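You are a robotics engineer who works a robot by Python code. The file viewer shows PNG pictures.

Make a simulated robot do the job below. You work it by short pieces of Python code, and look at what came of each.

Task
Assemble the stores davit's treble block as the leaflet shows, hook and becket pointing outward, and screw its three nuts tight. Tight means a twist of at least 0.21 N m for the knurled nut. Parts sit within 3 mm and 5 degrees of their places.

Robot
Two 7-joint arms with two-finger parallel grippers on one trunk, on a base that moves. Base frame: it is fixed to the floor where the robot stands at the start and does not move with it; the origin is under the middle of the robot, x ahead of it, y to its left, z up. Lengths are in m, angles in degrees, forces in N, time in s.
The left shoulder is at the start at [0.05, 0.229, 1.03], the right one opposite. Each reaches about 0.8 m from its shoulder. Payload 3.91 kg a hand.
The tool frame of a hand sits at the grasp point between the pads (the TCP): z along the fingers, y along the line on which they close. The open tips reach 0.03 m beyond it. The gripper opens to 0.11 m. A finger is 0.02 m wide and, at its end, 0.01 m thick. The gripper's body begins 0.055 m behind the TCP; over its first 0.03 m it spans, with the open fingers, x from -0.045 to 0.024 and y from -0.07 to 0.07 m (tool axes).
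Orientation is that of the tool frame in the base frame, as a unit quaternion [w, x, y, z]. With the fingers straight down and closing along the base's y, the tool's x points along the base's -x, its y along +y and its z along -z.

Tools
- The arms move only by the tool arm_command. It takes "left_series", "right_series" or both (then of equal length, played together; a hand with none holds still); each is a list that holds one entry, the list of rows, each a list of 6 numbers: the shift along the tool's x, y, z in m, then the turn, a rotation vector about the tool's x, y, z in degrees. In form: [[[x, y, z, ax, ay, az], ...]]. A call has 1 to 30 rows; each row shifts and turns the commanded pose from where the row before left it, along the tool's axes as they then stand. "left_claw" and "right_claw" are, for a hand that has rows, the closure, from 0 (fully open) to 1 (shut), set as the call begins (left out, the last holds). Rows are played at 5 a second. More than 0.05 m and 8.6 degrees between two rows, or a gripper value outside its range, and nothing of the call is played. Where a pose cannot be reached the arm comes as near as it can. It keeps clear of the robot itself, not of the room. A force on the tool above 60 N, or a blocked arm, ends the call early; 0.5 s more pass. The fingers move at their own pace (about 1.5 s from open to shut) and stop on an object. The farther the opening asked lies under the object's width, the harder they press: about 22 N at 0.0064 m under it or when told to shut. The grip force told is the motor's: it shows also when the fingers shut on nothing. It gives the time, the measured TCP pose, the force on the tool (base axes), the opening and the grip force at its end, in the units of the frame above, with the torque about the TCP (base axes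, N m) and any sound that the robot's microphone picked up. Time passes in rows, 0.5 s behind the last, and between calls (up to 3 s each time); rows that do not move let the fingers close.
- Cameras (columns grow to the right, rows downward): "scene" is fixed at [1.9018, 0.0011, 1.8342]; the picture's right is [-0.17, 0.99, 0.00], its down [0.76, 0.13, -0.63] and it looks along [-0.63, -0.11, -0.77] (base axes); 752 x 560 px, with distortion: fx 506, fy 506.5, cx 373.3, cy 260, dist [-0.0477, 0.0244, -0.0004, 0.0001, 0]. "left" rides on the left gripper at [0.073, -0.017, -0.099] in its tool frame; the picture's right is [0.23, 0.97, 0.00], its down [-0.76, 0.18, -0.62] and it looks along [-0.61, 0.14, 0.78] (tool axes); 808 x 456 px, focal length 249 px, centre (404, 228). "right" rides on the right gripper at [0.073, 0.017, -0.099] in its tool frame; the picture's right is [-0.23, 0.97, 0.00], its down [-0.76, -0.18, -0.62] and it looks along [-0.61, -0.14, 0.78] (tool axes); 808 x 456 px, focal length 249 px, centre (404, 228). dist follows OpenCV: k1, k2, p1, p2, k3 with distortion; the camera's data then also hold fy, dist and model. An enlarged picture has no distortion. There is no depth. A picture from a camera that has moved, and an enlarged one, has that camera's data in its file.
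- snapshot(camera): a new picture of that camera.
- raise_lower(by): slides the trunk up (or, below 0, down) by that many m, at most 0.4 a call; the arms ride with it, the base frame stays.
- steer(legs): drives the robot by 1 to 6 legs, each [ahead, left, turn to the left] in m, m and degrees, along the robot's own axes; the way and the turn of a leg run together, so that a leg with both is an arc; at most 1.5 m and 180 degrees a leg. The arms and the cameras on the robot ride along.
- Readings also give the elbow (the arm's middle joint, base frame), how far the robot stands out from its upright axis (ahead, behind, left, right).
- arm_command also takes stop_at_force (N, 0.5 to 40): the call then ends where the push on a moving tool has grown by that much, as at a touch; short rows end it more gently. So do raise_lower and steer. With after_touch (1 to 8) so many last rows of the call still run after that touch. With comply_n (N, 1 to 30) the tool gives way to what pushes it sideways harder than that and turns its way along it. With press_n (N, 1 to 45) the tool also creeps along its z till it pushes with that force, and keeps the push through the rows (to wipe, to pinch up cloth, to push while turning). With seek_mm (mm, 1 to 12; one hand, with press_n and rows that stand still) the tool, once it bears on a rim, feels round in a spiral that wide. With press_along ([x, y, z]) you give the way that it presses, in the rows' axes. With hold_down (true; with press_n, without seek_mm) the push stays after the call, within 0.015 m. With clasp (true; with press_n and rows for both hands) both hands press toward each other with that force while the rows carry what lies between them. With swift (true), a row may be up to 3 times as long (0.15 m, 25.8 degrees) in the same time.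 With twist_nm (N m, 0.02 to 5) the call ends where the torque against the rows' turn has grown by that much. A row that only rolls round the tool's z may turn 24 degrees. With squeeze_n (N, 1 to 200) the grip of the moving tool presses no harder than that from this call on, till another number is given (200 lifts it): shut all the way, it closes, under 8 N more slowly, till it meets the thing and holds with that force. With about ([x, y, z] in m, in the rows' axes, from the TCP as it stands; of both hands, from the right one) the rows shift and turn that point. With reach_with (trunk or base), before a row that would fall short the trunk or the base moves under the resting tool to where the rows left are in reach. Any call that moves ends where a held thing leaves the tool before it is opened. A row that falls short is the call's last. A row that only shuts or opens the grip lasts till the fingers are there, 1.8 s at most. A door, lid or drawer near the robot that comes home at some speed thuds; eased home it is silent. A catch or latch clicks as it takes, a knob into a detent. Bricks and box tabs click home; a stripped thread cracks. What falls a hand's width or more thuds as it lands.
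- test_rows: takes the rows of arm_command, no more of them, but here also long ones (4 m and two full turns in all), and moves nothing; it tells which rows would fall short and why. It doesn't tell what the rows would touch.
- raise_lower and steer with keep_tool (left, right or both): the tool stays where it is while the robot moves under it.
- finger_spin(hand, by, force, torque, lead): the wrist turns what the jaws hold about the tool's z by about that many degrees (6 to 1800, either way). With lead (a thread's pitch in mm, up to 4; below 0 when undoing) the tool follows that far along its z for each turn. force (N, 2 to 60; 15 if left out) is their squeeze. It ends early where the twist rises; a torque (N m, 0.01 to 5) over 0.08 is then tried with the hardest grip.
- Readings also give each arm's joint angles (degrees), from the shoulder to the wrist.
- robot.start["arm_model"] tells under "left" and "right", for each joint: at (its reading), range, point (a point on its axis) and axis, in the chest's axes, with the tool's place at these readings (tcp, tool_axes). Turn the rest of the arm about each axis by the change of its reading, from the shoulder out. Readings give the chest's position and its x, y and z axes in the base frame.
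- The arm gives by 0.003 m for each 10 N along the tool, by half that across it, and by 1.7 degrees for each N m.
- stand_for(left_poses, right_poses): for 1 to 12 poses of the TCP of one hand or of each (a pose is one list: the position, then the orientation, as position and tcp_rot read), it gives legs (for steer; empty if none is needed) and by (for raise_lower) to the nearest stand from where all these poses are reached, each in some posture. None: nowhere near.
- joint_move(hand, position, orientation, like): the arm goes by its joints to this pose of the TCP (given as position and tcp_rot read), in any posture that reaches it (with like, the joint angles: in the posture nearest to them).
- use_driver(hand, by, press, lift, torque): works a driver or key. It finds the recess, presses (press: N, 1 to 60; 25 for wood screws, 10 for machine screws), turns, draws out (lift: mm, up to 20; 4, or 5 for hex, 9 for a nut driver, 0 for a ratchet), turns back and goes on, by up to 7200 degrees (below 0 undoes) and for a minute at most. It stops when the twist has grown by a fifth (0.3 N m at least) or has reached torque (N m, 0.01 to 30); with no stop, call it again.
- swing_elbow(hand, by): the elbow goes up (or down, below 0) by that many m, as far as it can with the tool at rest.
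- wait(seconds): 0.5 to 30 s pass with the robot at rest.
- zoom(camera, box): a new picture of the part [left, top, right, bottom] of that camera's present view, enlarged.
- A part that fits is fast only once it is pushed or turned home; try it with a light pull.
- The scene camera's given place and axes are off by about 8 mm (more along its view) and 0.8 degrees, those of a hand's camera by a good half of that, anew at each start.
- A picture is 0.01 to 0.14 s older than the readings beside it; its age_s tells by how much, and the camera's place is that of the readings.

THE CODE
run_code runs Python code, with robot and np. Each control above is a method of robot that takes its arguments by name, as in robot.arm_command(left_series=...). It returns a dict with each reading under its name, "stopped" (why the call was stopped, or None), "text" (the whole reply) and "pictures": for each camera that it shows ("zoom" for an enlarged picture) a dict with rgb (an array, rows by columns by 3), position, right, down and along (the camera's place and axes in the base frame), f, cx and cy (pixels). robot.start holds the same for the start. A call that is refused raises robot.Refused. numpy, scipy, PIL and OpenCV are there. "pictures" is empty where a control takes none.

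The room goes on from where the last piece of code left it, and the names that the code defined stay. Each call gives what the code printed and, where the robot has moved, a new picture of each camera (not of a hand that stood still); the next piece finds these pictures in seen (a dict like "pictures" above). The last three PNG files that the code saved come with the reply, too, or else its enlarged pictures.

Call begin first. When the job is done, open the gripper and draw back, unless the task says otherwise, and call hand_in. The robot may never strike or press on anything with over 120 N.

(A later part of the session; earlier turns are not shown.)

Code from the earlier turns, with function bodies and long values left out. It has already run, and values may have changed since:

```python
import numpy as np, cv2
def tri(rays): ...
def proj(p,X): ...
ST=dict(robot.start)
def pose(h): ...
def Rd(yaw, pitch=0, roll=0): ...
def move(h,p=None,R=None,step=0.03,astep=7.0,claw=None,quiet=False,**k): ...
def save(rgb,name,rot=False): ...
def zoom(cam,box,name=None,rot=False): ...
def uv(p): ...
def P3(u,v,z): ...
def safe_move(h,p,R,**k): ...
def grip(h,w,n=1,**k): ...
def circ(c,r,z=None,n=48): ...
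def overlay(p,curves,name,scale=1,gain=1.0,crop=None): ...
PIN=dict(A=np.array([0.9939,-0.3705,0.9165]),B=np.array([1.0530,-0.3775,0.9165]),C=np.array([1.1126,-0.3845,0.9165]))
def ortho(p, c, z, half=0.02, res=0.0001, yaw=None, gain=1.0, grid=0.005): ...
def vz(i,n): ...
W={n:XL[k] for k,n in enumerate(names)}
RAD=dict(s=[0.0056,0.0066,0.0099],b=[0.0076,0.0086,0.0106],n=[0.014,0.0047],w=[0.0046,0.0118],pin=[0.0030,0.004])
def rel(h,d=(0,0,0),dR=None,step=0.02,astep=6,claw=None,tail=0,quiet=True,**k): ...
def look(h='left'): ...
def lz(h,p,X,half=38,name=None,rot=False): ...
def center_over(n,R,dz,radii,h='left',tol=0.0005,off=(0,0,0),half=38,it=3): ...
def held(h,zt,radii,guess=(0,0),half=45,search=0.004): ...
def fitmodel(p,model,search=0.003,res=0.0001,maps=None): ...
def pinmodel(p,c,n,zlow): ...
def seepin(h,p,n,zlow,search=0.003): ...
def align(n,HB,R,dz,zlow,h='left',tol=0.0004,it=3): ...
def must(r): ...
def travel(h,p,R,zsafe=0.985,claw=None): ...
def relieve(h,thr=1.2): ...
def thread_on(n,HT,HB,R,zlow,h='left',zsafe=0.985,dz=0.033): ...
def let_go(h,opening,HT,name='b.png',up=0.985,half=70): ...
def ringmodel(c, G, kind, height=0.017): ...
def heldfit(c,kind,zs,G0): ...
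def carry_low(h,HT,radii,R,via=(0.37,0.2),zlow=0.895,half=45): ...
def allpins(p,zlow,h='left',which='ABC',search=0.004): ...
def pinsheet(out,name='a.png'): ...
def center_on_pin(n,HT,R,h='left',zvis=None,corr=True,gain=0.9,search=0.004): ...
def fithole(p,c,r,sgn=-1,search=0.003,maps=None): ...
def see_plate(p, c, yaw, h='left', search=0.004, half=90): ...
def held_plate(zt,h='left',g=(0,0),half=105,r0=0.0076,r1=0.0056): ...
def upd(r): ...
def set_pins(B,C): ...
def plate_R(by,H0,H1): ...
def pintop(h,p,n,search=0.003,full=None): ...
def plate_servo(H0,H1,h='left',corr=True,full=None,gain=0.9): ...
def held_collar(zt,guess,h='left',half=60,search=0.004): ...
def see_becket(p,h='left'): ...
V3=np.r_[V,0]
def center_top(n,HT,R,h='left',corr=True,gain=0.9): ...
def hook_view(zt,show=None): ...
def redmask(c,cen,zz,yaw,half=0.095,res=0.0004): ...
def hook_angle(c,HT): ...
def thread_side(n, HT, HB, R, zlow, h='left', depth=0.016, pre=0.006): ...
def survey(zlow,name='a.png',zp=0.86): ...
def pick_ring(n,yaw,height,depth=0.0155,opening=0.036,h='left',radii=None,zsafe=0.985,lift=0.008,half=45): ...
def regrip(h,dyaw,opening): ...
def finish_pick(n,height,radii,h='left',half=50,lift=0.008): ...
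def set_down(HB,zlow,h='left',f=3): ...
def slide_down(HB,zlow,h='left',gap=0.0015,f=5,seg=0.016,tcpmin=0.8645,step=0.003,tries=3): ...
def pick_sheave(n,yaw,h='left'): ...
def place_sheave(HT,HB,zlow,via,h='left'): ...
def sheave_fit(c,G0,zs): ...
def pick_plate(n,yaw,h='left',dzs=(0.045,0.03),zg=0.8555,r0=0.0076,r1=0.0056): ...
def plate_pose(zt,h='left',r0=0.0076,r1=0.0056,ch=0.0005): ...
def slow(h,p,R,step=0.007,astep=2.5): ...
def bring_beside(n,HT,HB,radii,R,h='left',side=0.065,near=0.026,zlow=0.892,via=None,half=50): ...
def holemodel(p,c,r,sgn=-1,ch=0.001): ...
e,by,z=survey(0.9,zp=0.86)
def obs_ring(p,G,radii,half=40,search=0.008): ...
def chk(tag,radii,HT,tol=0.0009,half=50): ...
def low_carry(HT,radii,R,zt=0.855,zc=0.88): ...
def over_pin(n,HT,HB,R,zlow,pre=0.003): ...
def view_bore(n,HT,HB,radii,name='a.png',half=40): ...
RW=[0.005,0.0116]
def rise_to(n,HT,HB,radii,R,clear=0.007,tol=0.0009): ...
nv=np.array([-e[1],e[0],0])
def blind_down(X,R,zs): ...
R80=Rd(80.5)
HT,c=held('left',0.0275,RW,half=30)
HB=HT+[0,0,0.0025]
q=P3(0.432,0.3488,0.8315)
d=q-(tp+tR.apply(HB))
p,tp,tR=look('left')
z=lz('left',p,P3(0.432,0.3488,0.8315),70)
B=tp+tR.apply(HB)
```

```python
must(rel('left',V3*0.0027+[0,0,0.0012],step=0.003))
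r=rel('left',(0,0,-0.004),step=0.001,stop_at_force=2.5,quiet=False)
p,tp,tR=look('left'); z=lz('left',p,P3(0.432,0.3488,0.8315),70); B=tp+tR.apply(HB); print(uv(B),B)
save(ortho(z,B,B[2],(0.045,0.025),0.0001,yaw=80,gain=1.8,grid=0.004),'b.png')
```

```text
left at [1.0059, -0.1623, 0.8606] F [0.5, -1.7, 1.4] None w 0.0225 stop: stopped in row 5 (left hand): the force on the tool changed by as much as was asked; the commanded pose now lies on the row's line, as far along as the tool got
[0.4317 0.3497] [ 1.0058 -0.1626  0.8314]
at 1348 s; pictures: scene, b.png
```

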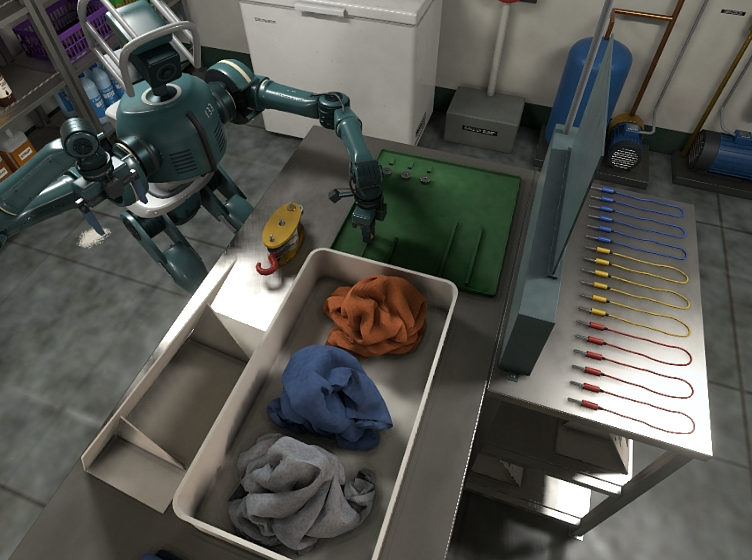

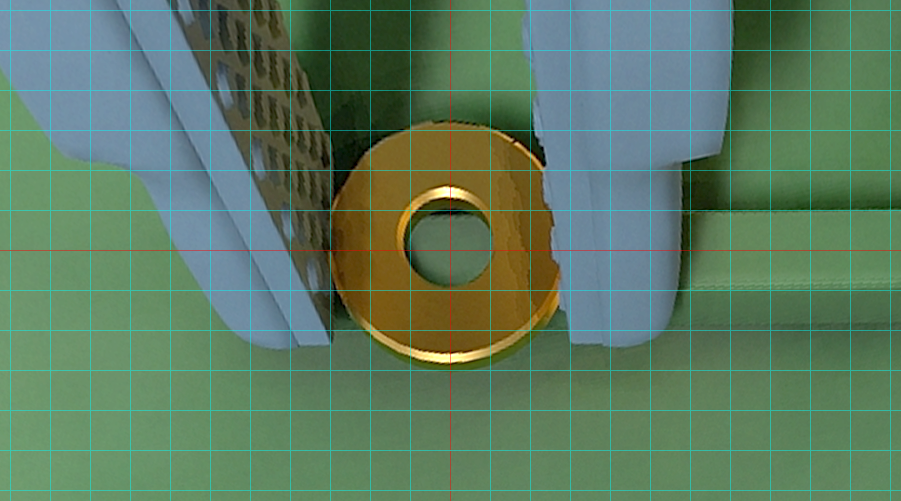

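```python
grip('left',0.036,n=2)
must(rel('left',(0,0,0.02),step=0.005,stop_at_force=5))
W['w2']=np.array([B[0],B[1],0.834])
must(safe_move('left',[B[0],B[1],0.90],R80,quiet=True))
must(safe_move('left',[B[0],B[1],0.90],Rd(170.5),quiet=True))
RAD['w']=RW
HT,HB,im=pick_ring('w2',170.5,0.0025,depth=0.0102,opening=0.036,zsafe=0.89,lift=0.006,half=30)
save(im,'a.png')
```

```text
left grip 0.0364 force 0.0 None
w2 [1005.6353 -163.681   834.    ] score 0.79 d [  0.5  -0.4 -10.5] ang 0.13
w2 [1005.9353 -162.481   834.    ] score 0.81 d [ 0.9 -0.7  0.3] ang 0.07
left at [1.0049, -0.1627, 0.8536] F [1.2, 1.1, 1.4] None w 0.0364 stop: None
left grip 0.0217 force 21.9 None
held [ 1.    0.   19.48] score 0.78
held [ 1.    0.   19.48] score 0.79
width 0.0217
at 1365 s; pictures: scene, left, a.png
```

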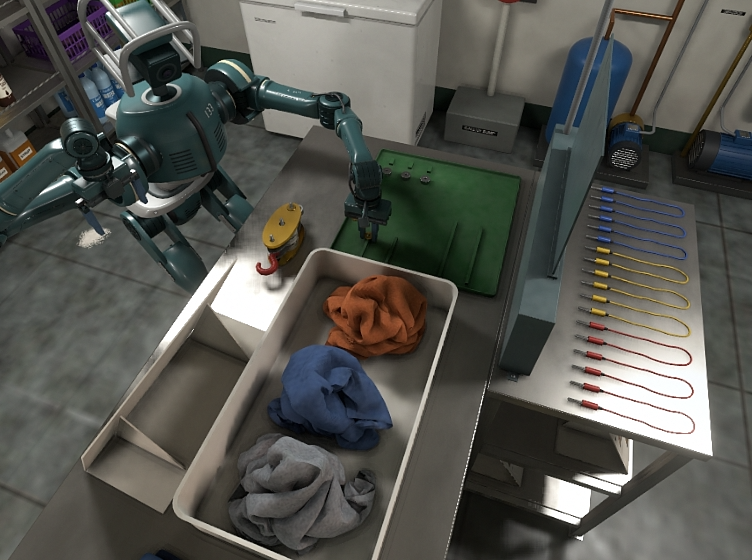

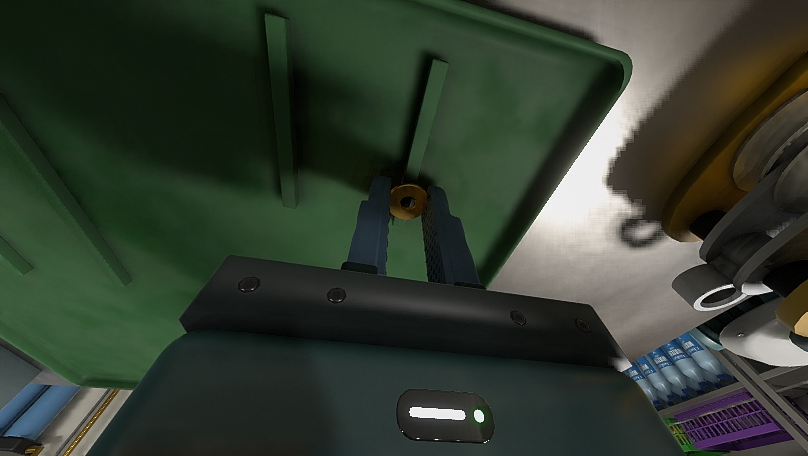

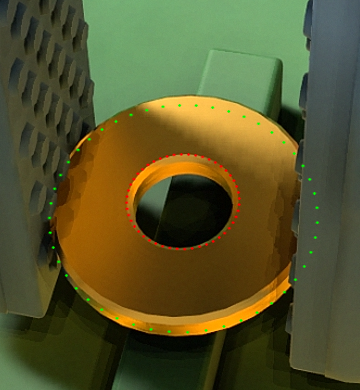

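```python
R=Rd(171.9)
def low_carry2(HT,radii,R,zt=0.856,zc=0.88):
    p0,_=pose('left'); must(rel('left',(0,0,zc-p0[2]),step=0.007))
    slow('left',P3(0.35,0.26,zc),R,step=0.01)
    slow('left',P3(0.335,0.20,zc-0.005),R,step=0.01)
    slow('left',P3(0.34,0.144,zt+0.002),R,step=0.008); chk('table',radii,HT,half=35)
    must(move('left',P3(0.381,0.142,zt),R,step=0.005,stop_at_force=4,quiet=True)); return chk('7 cm',radii,HT,half=35)
low_carry2(HT,RW,R)
H2,c=rise_to('C',HT,HB,RW,R,clear=0.012)
save(overlay(c,[circ(HT,r_) for r_ in RW],None,1,2.0,(230,30,590,420))[::-1,::-1],'a.png')
```

```text
held [ 1.    0.   19.48] score 0.70
   table width 0.0217
held [ 1.    0.   19.48] score 0.74
   7 cm width 0.0217
held [ 1.    0.   19.48] score 0.71
   up width 0.0217
held [ 1.    0.   19.48] score 0.68
   near width 0.0217
at 1386 s; pictures: scene, left, a.png
```

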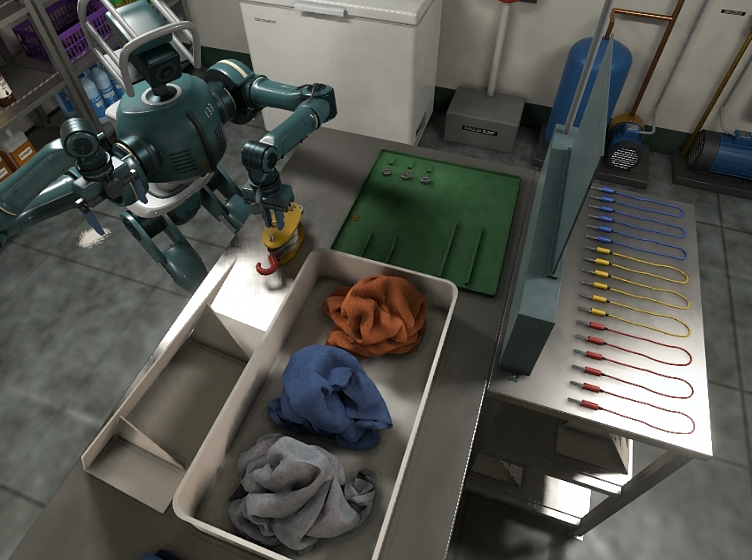

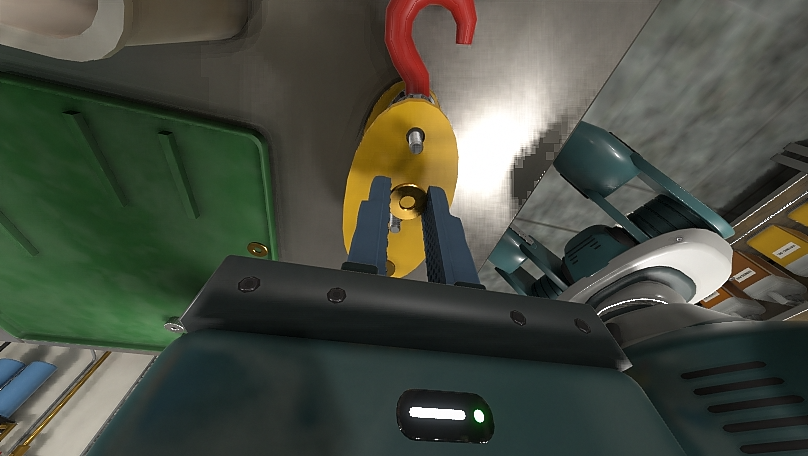

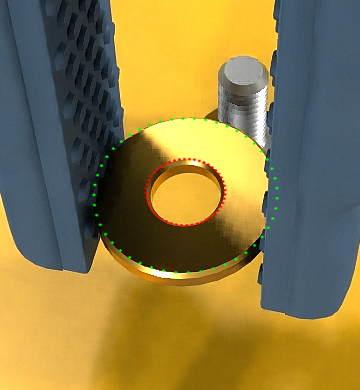

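```python
over_pin('C',HT,HB,R,0.9,pre=0.003)
p,tp,tR,z=view_bore('C',HT,HB,RW,half=30)
```

```text
C [-0.7 -0.8  0. ] score 0.62
C [-0.6 -0.9  0. ] score 0.62
cross [27.3 -4.2 -3.9]
bore - pin (kinematic) [0.17 0.95 2.75]
at 1391 s; pictures: scene, left, a.png
```

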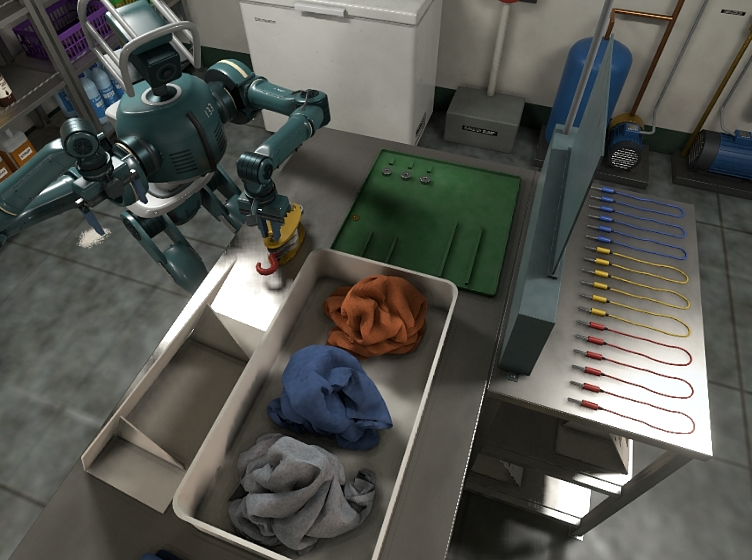

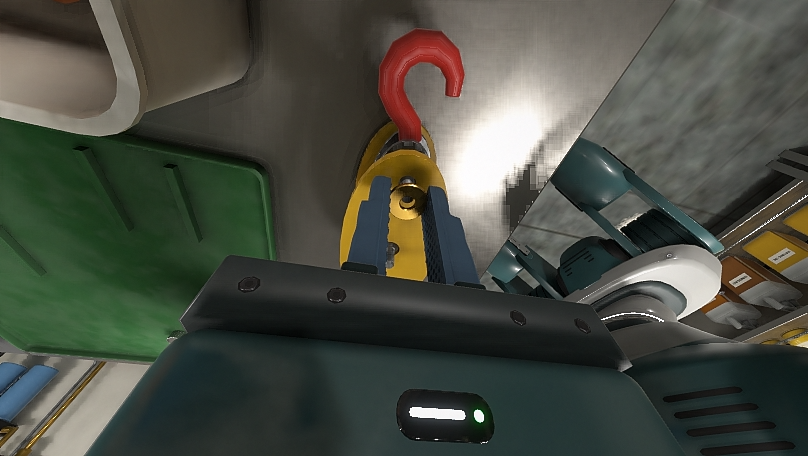

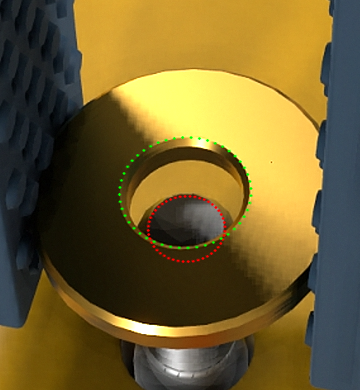

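```python
r=rel('left',(0,0,0.9312-tp[2]),step=0.0015,stop_at_force=3,quiet=False)
p,tp,tR,z=view_bore('C',HT,HB,RW,half=30); print(tp)
```

```text
left at [1.1098, -0.3876, 0.9318] F [-0.2, 0.3, 0.5] None w 0.0217 stop: None
bore - pin (kinematic) [-0.68  0.65 -6.88]
[ 1.11   -0.3879  0.9316]
at 1393 s; pictures: scene, left, a.png
```

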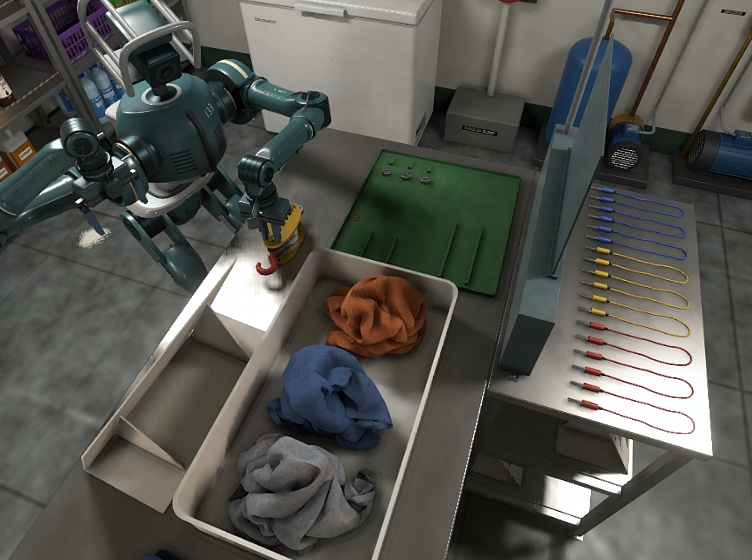

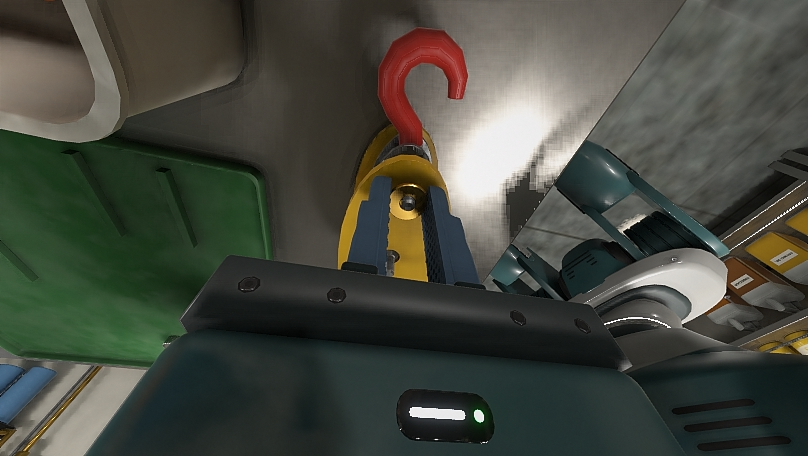

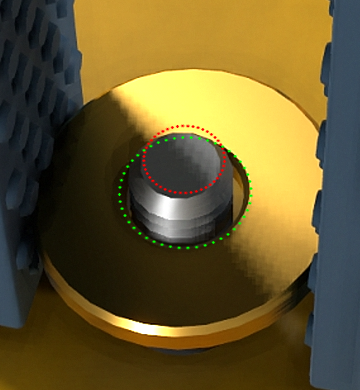

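```python
r=rel('left',(0,0,-0.003),step=0.001,stop_at_force=2.5,quiet=False)
grip('left',0.036,n=2)
must(rel('left',(0,0,0.03),step=0.008,stop_at_force=6))
p,tp,tR=look('left'); z=lz('left',p,PIN['C']-[0,0,0.012],50,'a.png',True)
```

```text
left at [1.1112, -0.3878, 0.9305] F [-0.2, 0.6, 1.4] None w 0.0217 stop: None
left grip 0.0363 force 0.0 None
at 1397 s; pictures: scene, left, a.png
```

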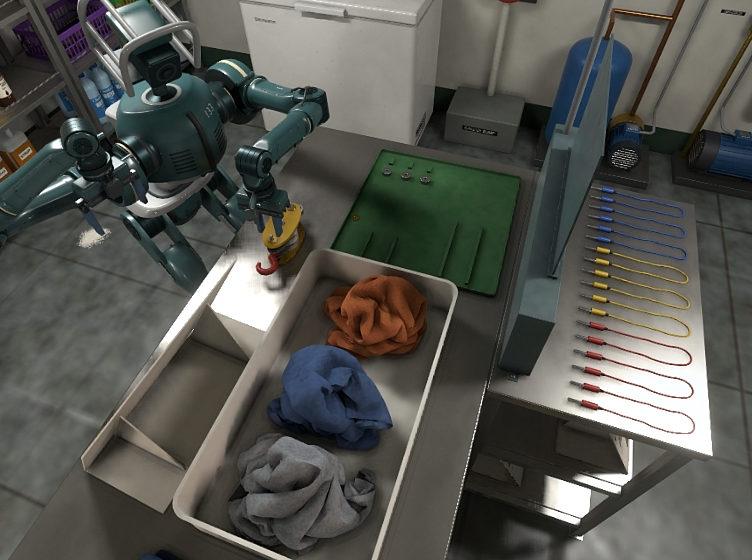

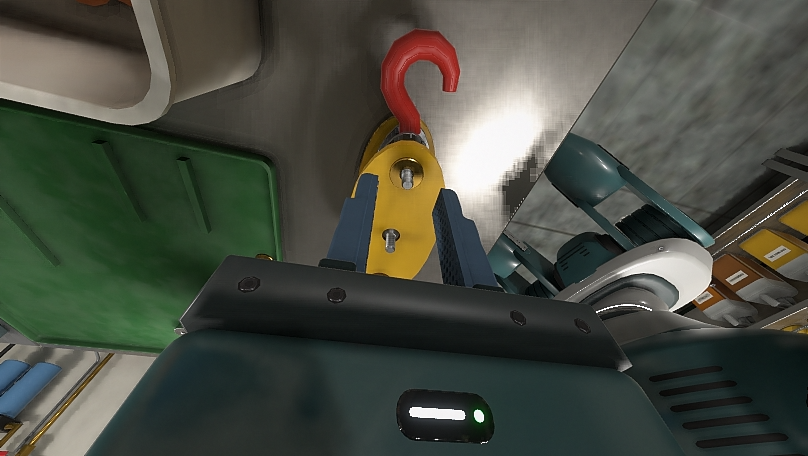

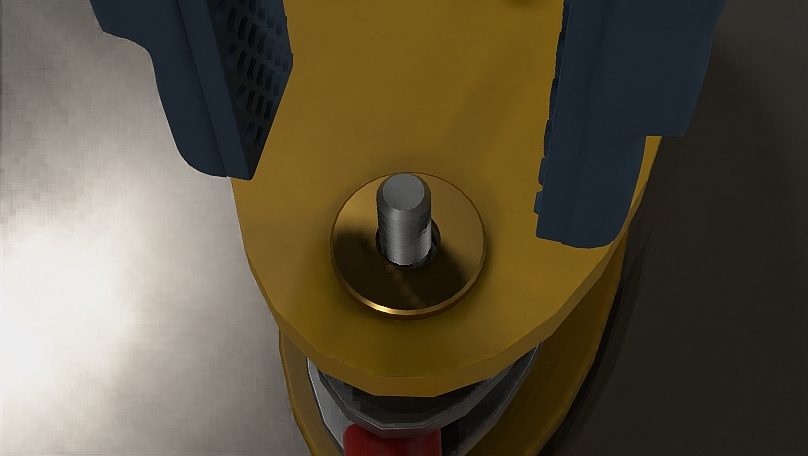

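```python
must(safe_move('left',P3(0.42,0.26,0.96),Rd(120),quiet=True))
X=W['w0']; X[2]=0.826
must(safe_move('left',[X[0],X[1],0.90],R80,quiet=True))
must(safe_move('left',[X[0],X[1],0.872],R80,quiet=True))
z,tp=center_over('w0',R80,0.042,RW,tol=0.0006,it=2,half=30)
must(rel('left',(0,0,0.857-tp[2]),step=0.004,stop_at_force=3))
z,tp=center_over('w0',R80,0.031,RW,tol=0.0006,it=1,half=30)
r=rel('left',(0,0,-0.007),step=0.001,stop_at_force=3,quiet=False)
grip('left',0.0,n=6)
p,tp,tR=look('left'); print(tp)
H0,c=held('left',0.0272,RW,half=30)
must(rel('left',(0,0,0.004),step=0.002))
HT,c=held('left',0.0272,RW,half=30); HB=HT+[0,0,0.0025]; print(ST['left_grip_width'])
save(overlay(c,[circ(HT,RW[0]),circ(HT,RW[1]),circ(HT+[0,0,0.002],0.012)],None,1,2.0)[::-1,::-1],'a.png')
```

```text
w0 [ 933.2514 -211.8101  826.    ] score 0.87 d [ 0.7  0.7 -1.2] ang 0.16
w0 [ 932.7514 -212.1101  826.    ] score 0.84 d [0.4 0.4 1. ] ang 0.41
w0 [ 933.0514 -212.3101  826.    ] score 0.79 d [ 0.2  0.2 -1.1] ang 0.36
left at [0.9326, -0.2116, 0.854] F [0.7, -0.5, 1.3] None w 0.0366 stop: stopped in row 7 (left hand): the force on the tool changed by as much as was asked; the commanded pose now lies on the row's line, as far along as the tool got
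left grip 0.023 force 22.0 None
[ 0.9328 -0.2116  0.854 ]
held [ 1.2 -0.1 27.2] score 0.72
held [ 1.2 -0.1 27.2] score 0.72
0.023
at 1412 s; pictures: scene, left, a.png
```

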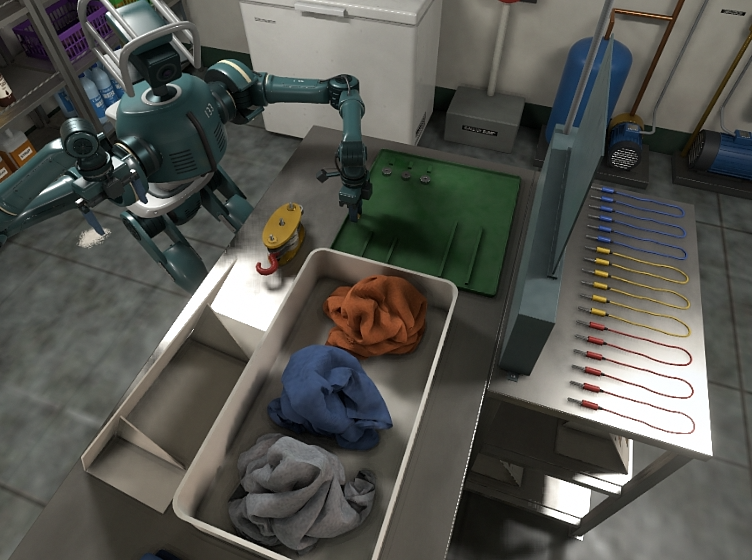

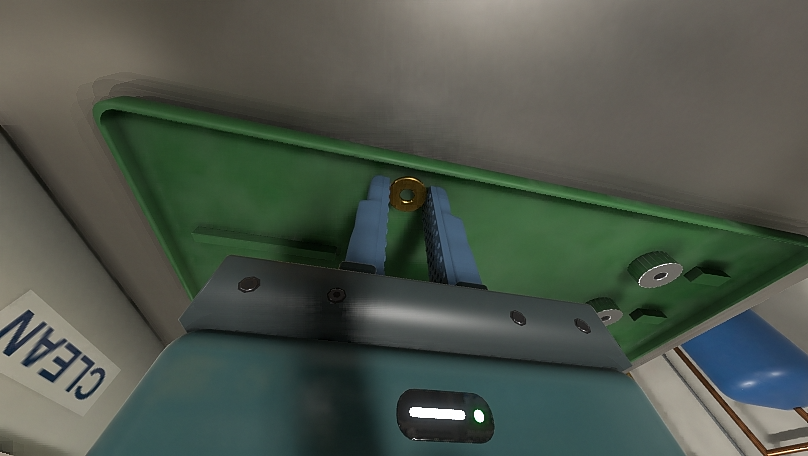

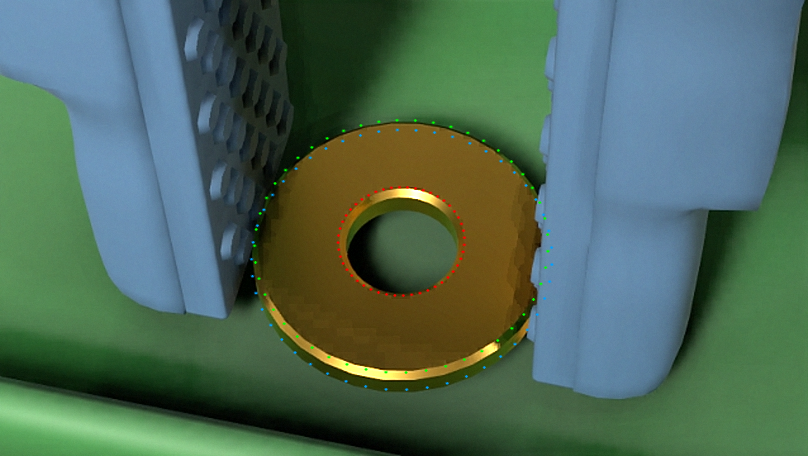

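```python
HT,c=held('left',0.0278,RW,half=30); HB=HT+[0,0,0.0022]
must(rel('left',V3*0.004+[0,0,0.008],step=0.004,stop_at_force=3))
p,tp,tR=look('left'); q=P3(0.432,0.3497,0.8355); d=q-(tp+tR.apply(HB))
must(rel('left',d,R80*tR.inv(),step=0.005,stop_at_force=3))
p,tp,tR=look('left'); d=q-(tp+tR.apply(HB)); print(d*1000)
r=rel('left',(d[0],d[1],-0.007),R80*tR.inv(),step=0.001,stop_at_force=2.5,quiet=False)
p,tp,tR=look('left'); z=lz('left',p,P3(0.432,0.3488,0.8315),70); B=tp+tR.apply(HB); print(uv(B),B)
save(ortho(z,B,B[2],(0.045,0.025),0.0001,yaw=80,gain=1.8,grid=0.004),'b.png')
```

```text
held [ 0.8  0.  27.8] score 0.74
[-0.2937 -0.7379 -0.655 ]
left at [1.0056, -0.1599, 0.8611] F [0.4, -0.3, -0.1] None w 0.023 stop: stopped in row 8 (left hand): the force on the tool changed by as much as was asked; the commanded pose now lies on the row's line, as far along as the tool got
[0.4304 0.35  ] [ 1.0046 -0.1621  0.8319]
at 1421 s; pictures: scene, left, b.png
```

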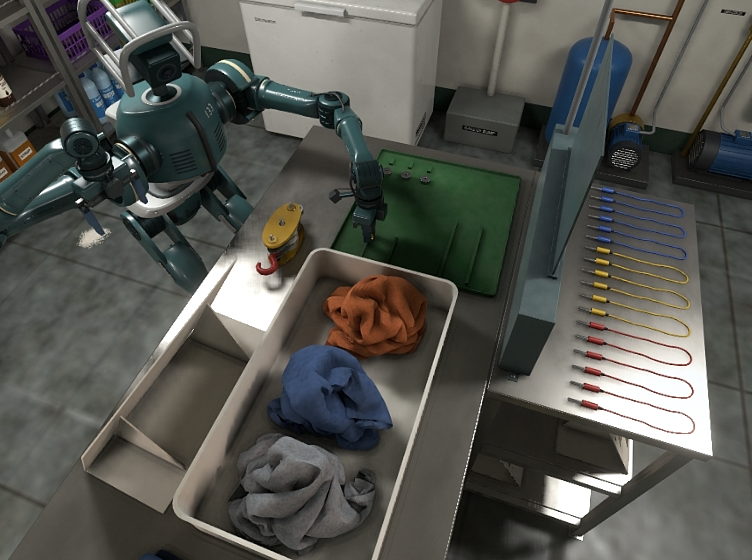

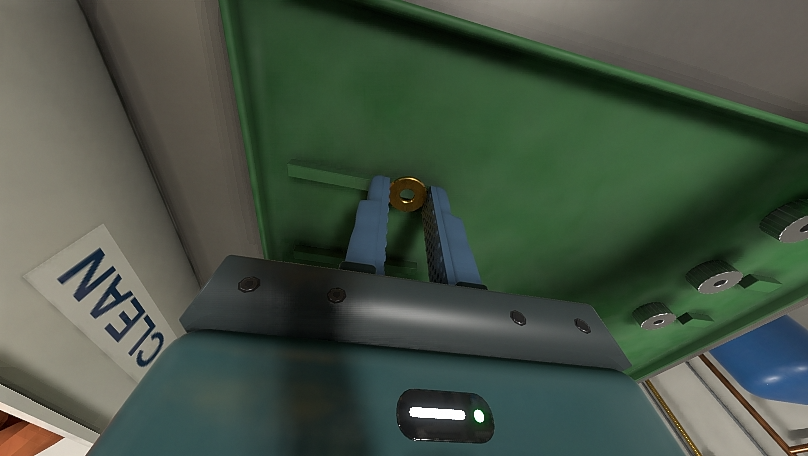

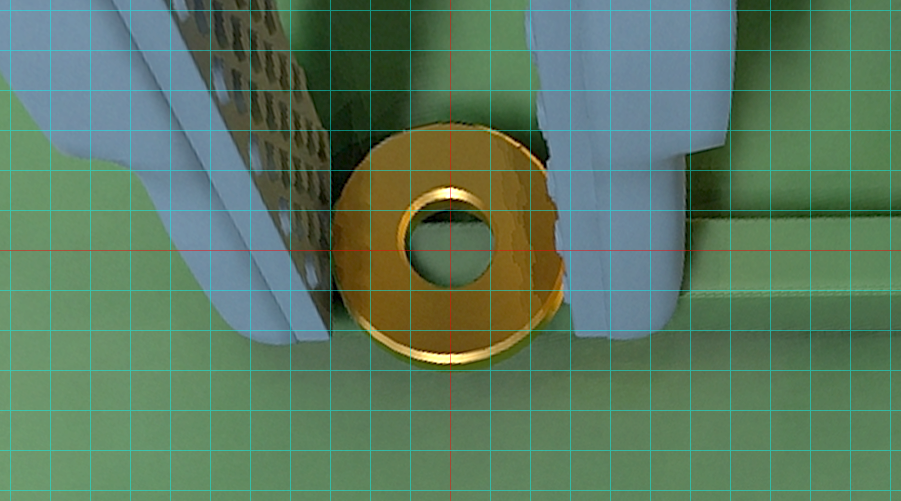

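```python
grip('left',0.036,n=2)
must(rel('left',(0,0,0.02),step=0.005,stop_at_force=5))
W['w0']=np.array([B[0],B[1],0.834])
must(safe_move('left',[B[0],B[1],0.90],R80,quiet=True))
must(safe_move('left',[B[0],B[1],0.90],Rd(170.5),quiet=True))
HT,HB,im=pick_ring('w0',170.5,0.0025,depth=0.0102,opening=0.036,zsafe=0.89,lift=0.006,half=30)
save(im,'a.png')
```

```text
left grip 0.0361 force 0.0 None
w0 [1004.9228 -163.3758  834.    ] score 0.80 d [ 0.1  0.3 -9.1] ang 0.27
w0 [1005.6228 -163.3758  834.    ] score 0.84 d [ 0.1  0.8 -0.3] ang 0.30
left at [1.0042, -0.1638, 0.8545] F [-0.3, 0.7, 1.6] None w 0.0361 stop: None
left grip 0.023 force 22.0 None
held [ 0.4  0.1 20.5] score 0.84
held [ 0.4  0.1 20.5] score 0.84
width 0.023
at 1438 s; pictures: scene, left, a.png
```

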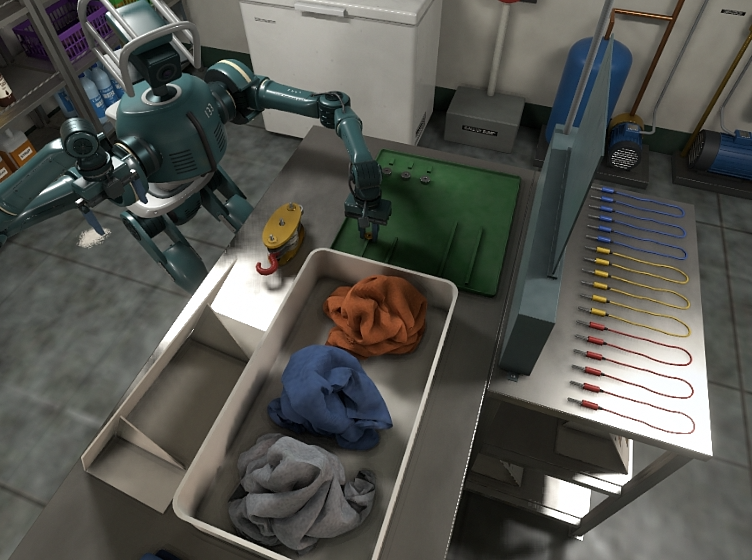

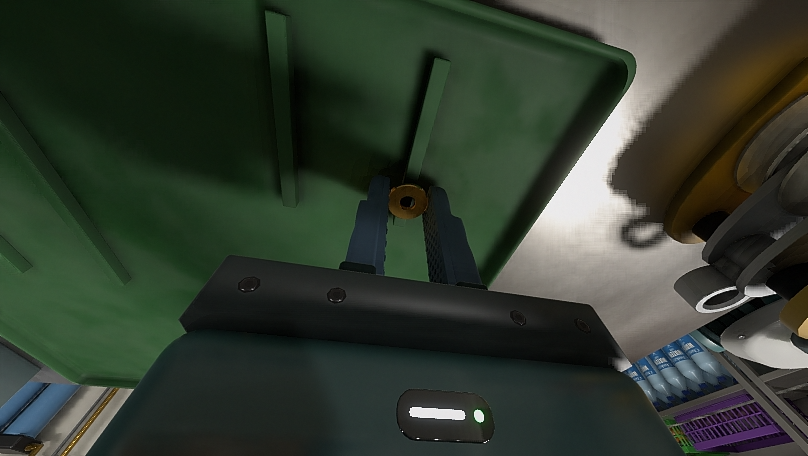

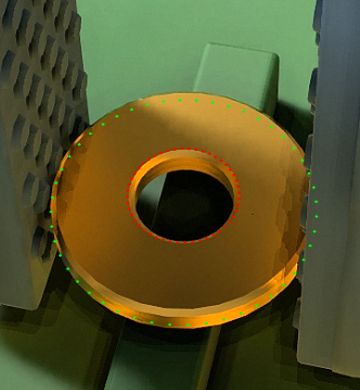

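```python
HT,c=held('left',0.0202,RW,half=35); HB=HT+[0,0,0.0025]
low_carry2(HT,RW,R)
H2,c=rise_to('B',HT,HB,RW,R,clear=0.012)
over_pin('B',HT,HB,R,0.9,pre=0.003)
p,tp,tR,z=view_bore('B',HT,HB,RW,half=30)
```

```text
held [ 0.6  0.  20.2] score 0.82
held [ 0.6  0.  20.2] score 0.79
   table width 0.023
held [ 0.6  0.  20.2] score 0.79
   7 cm width 0.023
held [ 0.6  0.  20.2] score 0.79
   up width 0.023
held [ 0.6  0.  20.2] score 0.70
   near width 0.023
B [-0.6  0.7  0. ] score 0.63
B [-0.6  0.7  0. ] score 0.64
cross [25.2 -4.6 -4.1]
bore - pin (kinematic) [-0.38 -1.59  3.27]
at 1463 s; pictures: scene, left, a.png
```

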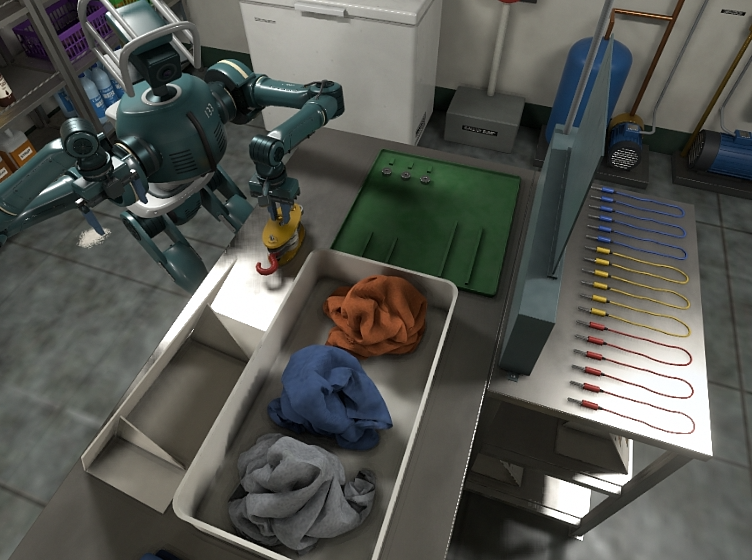

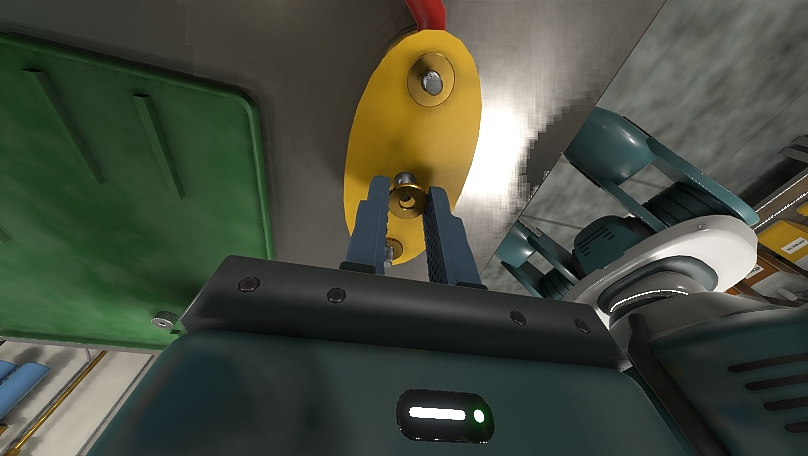

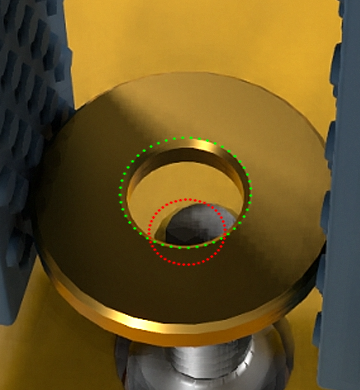

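```python
must(rel('left',nv*0.0014+e*0.0003))
p,tp,tR,z=view_bore('B',HT,HB,RW,'b.png',half=30)
r=rel('left',(0,0,0.9308-tp[2]),step=0.0015,stop_at_force=3,quiet=False)
p,tp,tR,z=view_bore('B',HT,HB,RW,half=30); print(tp)
```

```text
bore - pin (kinematic) [1.01 0.24 3.38]
left at [1.0503, -0.3795, 0.93] F [0.7, 0.8, -0.3] None w 0.023 stop: None
bore - pin (kinematic) [ -1.08  -0.34 -10.07]
[ 1.0504 -0.3793  0.9291]
at 1466 s; pictures: scene, left, b.png, a.png
```

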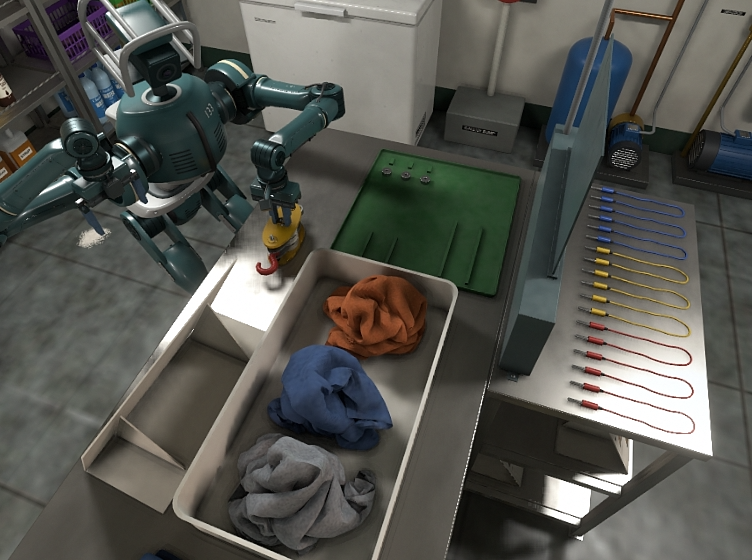

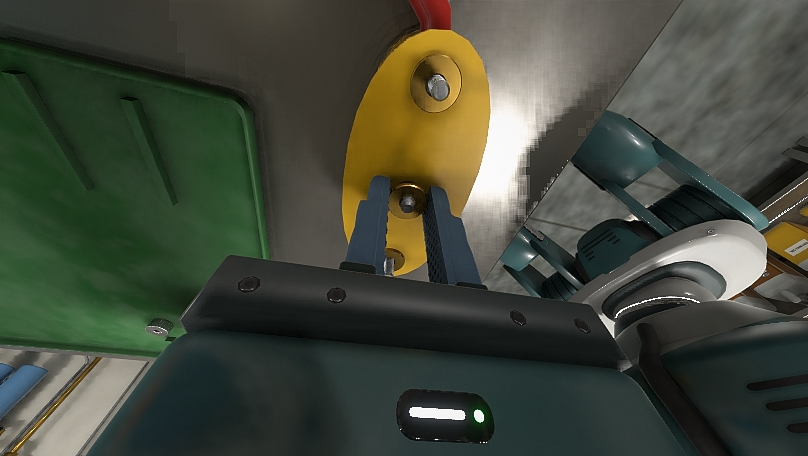

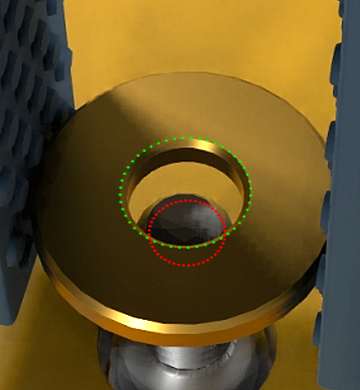

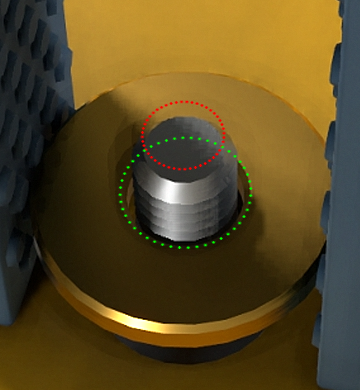

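```python
grip('left',0.036,n=2)
must(rel('left',(0,0,0.03),step=0.008,stop_at_force=6))
must(safe_move('left',P3(0.56,0.15,1.0),Rd(82),claw=0))
e,by,z=survey(0.9025,zp=0.86)
save(z['rgb'][::-1,::-1],'b.png')
zoom('scene',[250,200,330,280],'c.png')
```

```text
left grip 0.036 force 0.1 None
left at [ 1.0966 -0.3836  1.0023] err mm [-0.9 -2.1  2.3] ang 0.1 F [0.1, 0.1, 0.6] w 0.1098 stop: None
A (np.float64(529.0), np.float64(182.0)) [0.4 0.5 0. ] score 0.64
B (np.float64(461.0), np.float64(168.0)) [0.2 0.  0. ] score 0.65
C (np.float64(388.0), np.float64(151.0)) [0.1 1.  0. ] score 0.71
base [ 1.0523 -0.3792  0.9165] [0.515  0.1445] yaw -8.09 AC 120.2
at 1472 s; pictures: scene, left, a.png, b.png, c.png
```

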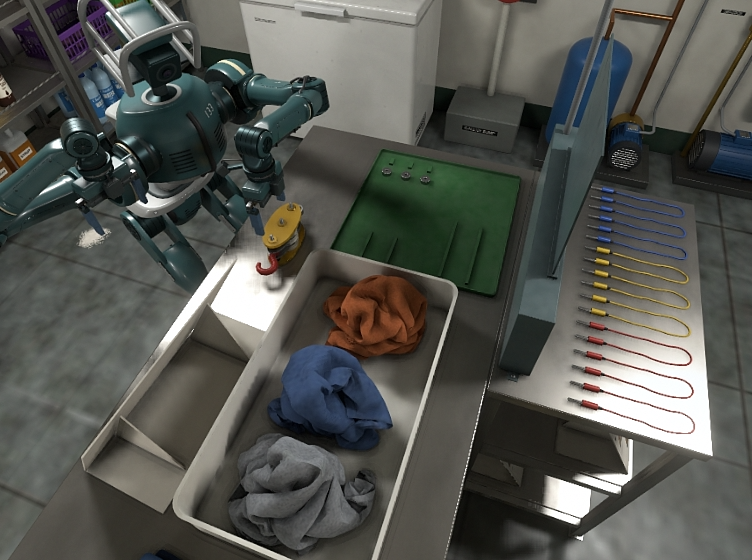

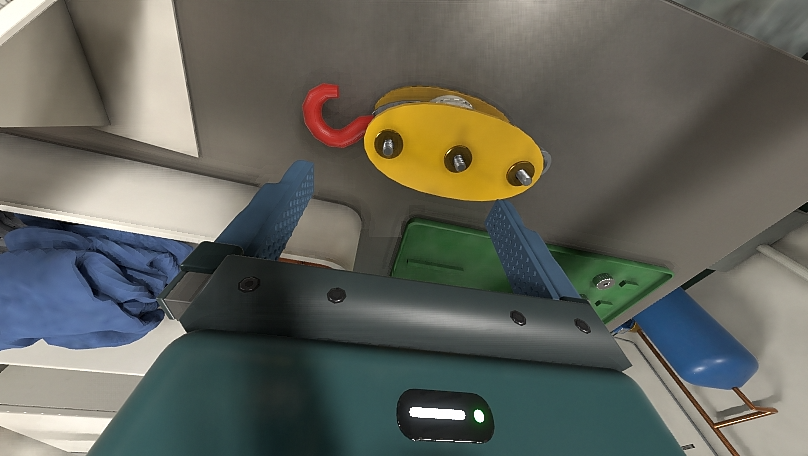

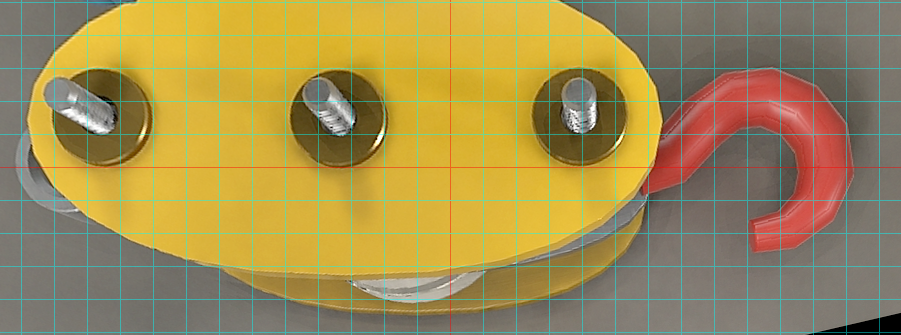

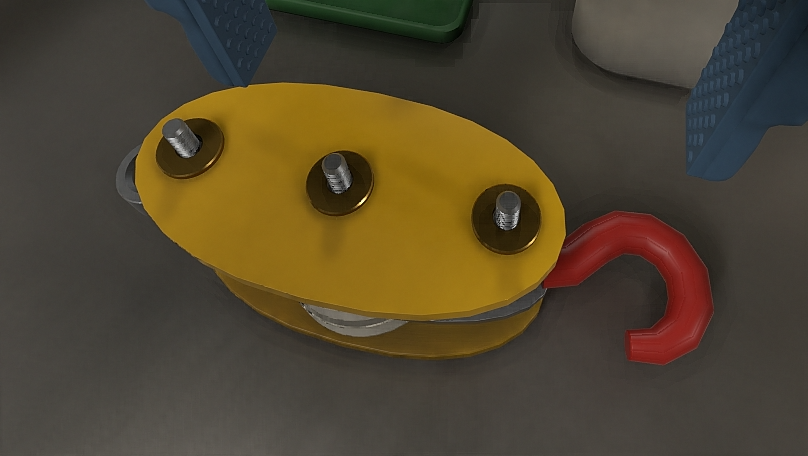

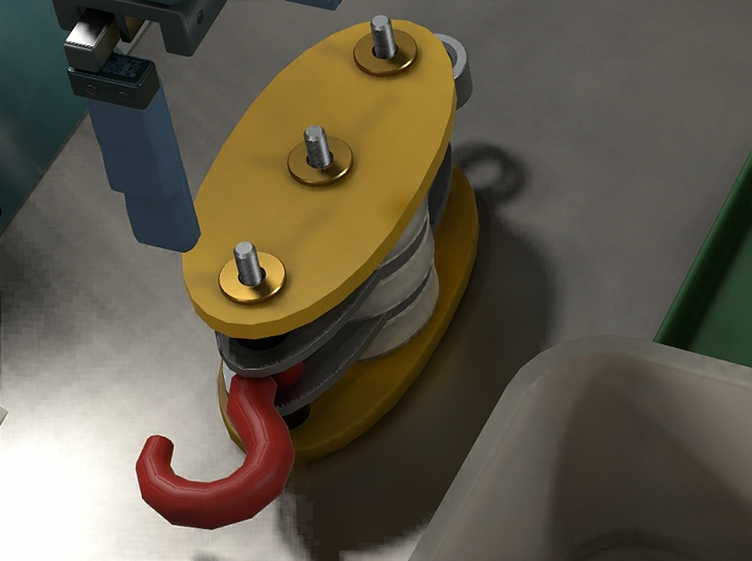

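```python
am=robot.start['arm_model']['left']
print({k:(v if k not in ('joints',) else [j['range'] for j in v]) for k,v in am.items()} if isinstance(am,dict) else am)
must(safe_move('left',P3(0.36,0.27,0.97),Rd(135),quiet=True))
must(safe_move('left',P3(0.10,0.34,0.93),Rd(171),quiet=True))
must(safe_move('left',P3(0.10,0.35,0.905),Rd(171),quiet=True))
RS={k:[] for k in ('n1','n2','n3')}
p,tp,tR=look('left')
for k in RS:
    ry,X,s,z=obs_ring(p,W[k],[0.0047],half=30,search=0.005); RS[k].append(ry); print(k,X,uv(X),s,proj(p,W[k]))
    if k=='n2': save(overlay(z,[circ(X,0.0047),circ(X,0.014)],None,1,1.5)[::-1,::-1],'a.png')
must(safe_move('left',P3(0.185,0.36,0.895),Rd(171),quiet=True))
p,tp,tR=look('left')
for k in ('n2',):
    ry,X,s,z=obs_ring(p,W[k],[0.0047],half=30,search=0.005); RS[k].append(ry); print(k,X,uv(X),s); print(tri(RS[k]))
    if k=='n2': save(overlay(z,[circ(X,0.0047),circ(X,0.014)],None,1,1.5)[::-1,::-1],'b.png')
```

```text
{'at': [107.37, 36.36, -73.03, 98.49, -70.59, 114.06, -111.49], 'range': [[-66.0, 170.0], [-23.0, 147.0], [-147.0, 147.0], [2.0, 144.0], [-164.0, 164.0], [-115.0, 115.0], [-172.0, 172.0]], 'point': [[0.05, 0.1646, 0.0], [0.05, 0.229, 0.0], [0.1215, 0.2841, 0.0224], [0.2973, 0.3974, 0.0835], [0.3461, 0.3253, 0.1287], [0.4146, 0.152, 0.2118], [0.4146, 0.1521, 0.1568]], 'axis': [[0.0, -1.0, 0.0], [-0.2986, 0.0, 0.9544], [-0.7686, -0.5928, -0.2404], [0.4507, -0.2351, -0.8611], [-0.3356, 0.8493, -0.4075], [0.93, 0.3677, 0.0004], [-0.0004, -0.0003, 1.0]], 'slides': [False, False, False, False, False, False, False], 'tcp': [0.4146, 0.1521, 0.0218], 'tool_axes': [[-1.0, -0.0015, -0.0004], [-0.0015, 1.0, 0.0003], [0.0004, 0.0003, -1.0]]}
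n1 [ 0.7348 -0.1539  0.8363] [0.1633 0.3111] 0.8163733759956235 [489.2862  90.1434]
n2 [ 0.744  -0.095   0.8363] [0.1621 0.3708] 0.7530803395847449 [392.6715  63.6365]
n3 [ 0.7539 -0.0354  0.8362] [0.1615 0.4312] 0.777020425799738 [283.4592  33.7936]
n2 [ 0.7437 -0.0938  0.8363] [0.1616 0.3719] 0.742462014658763
(array([ 0.7441, -0.0944,  0.8369]), [0.0005960775076763637, 0.0005960775076763957])
at 1479 s; pictures: scene, left, a.png, b.png
```

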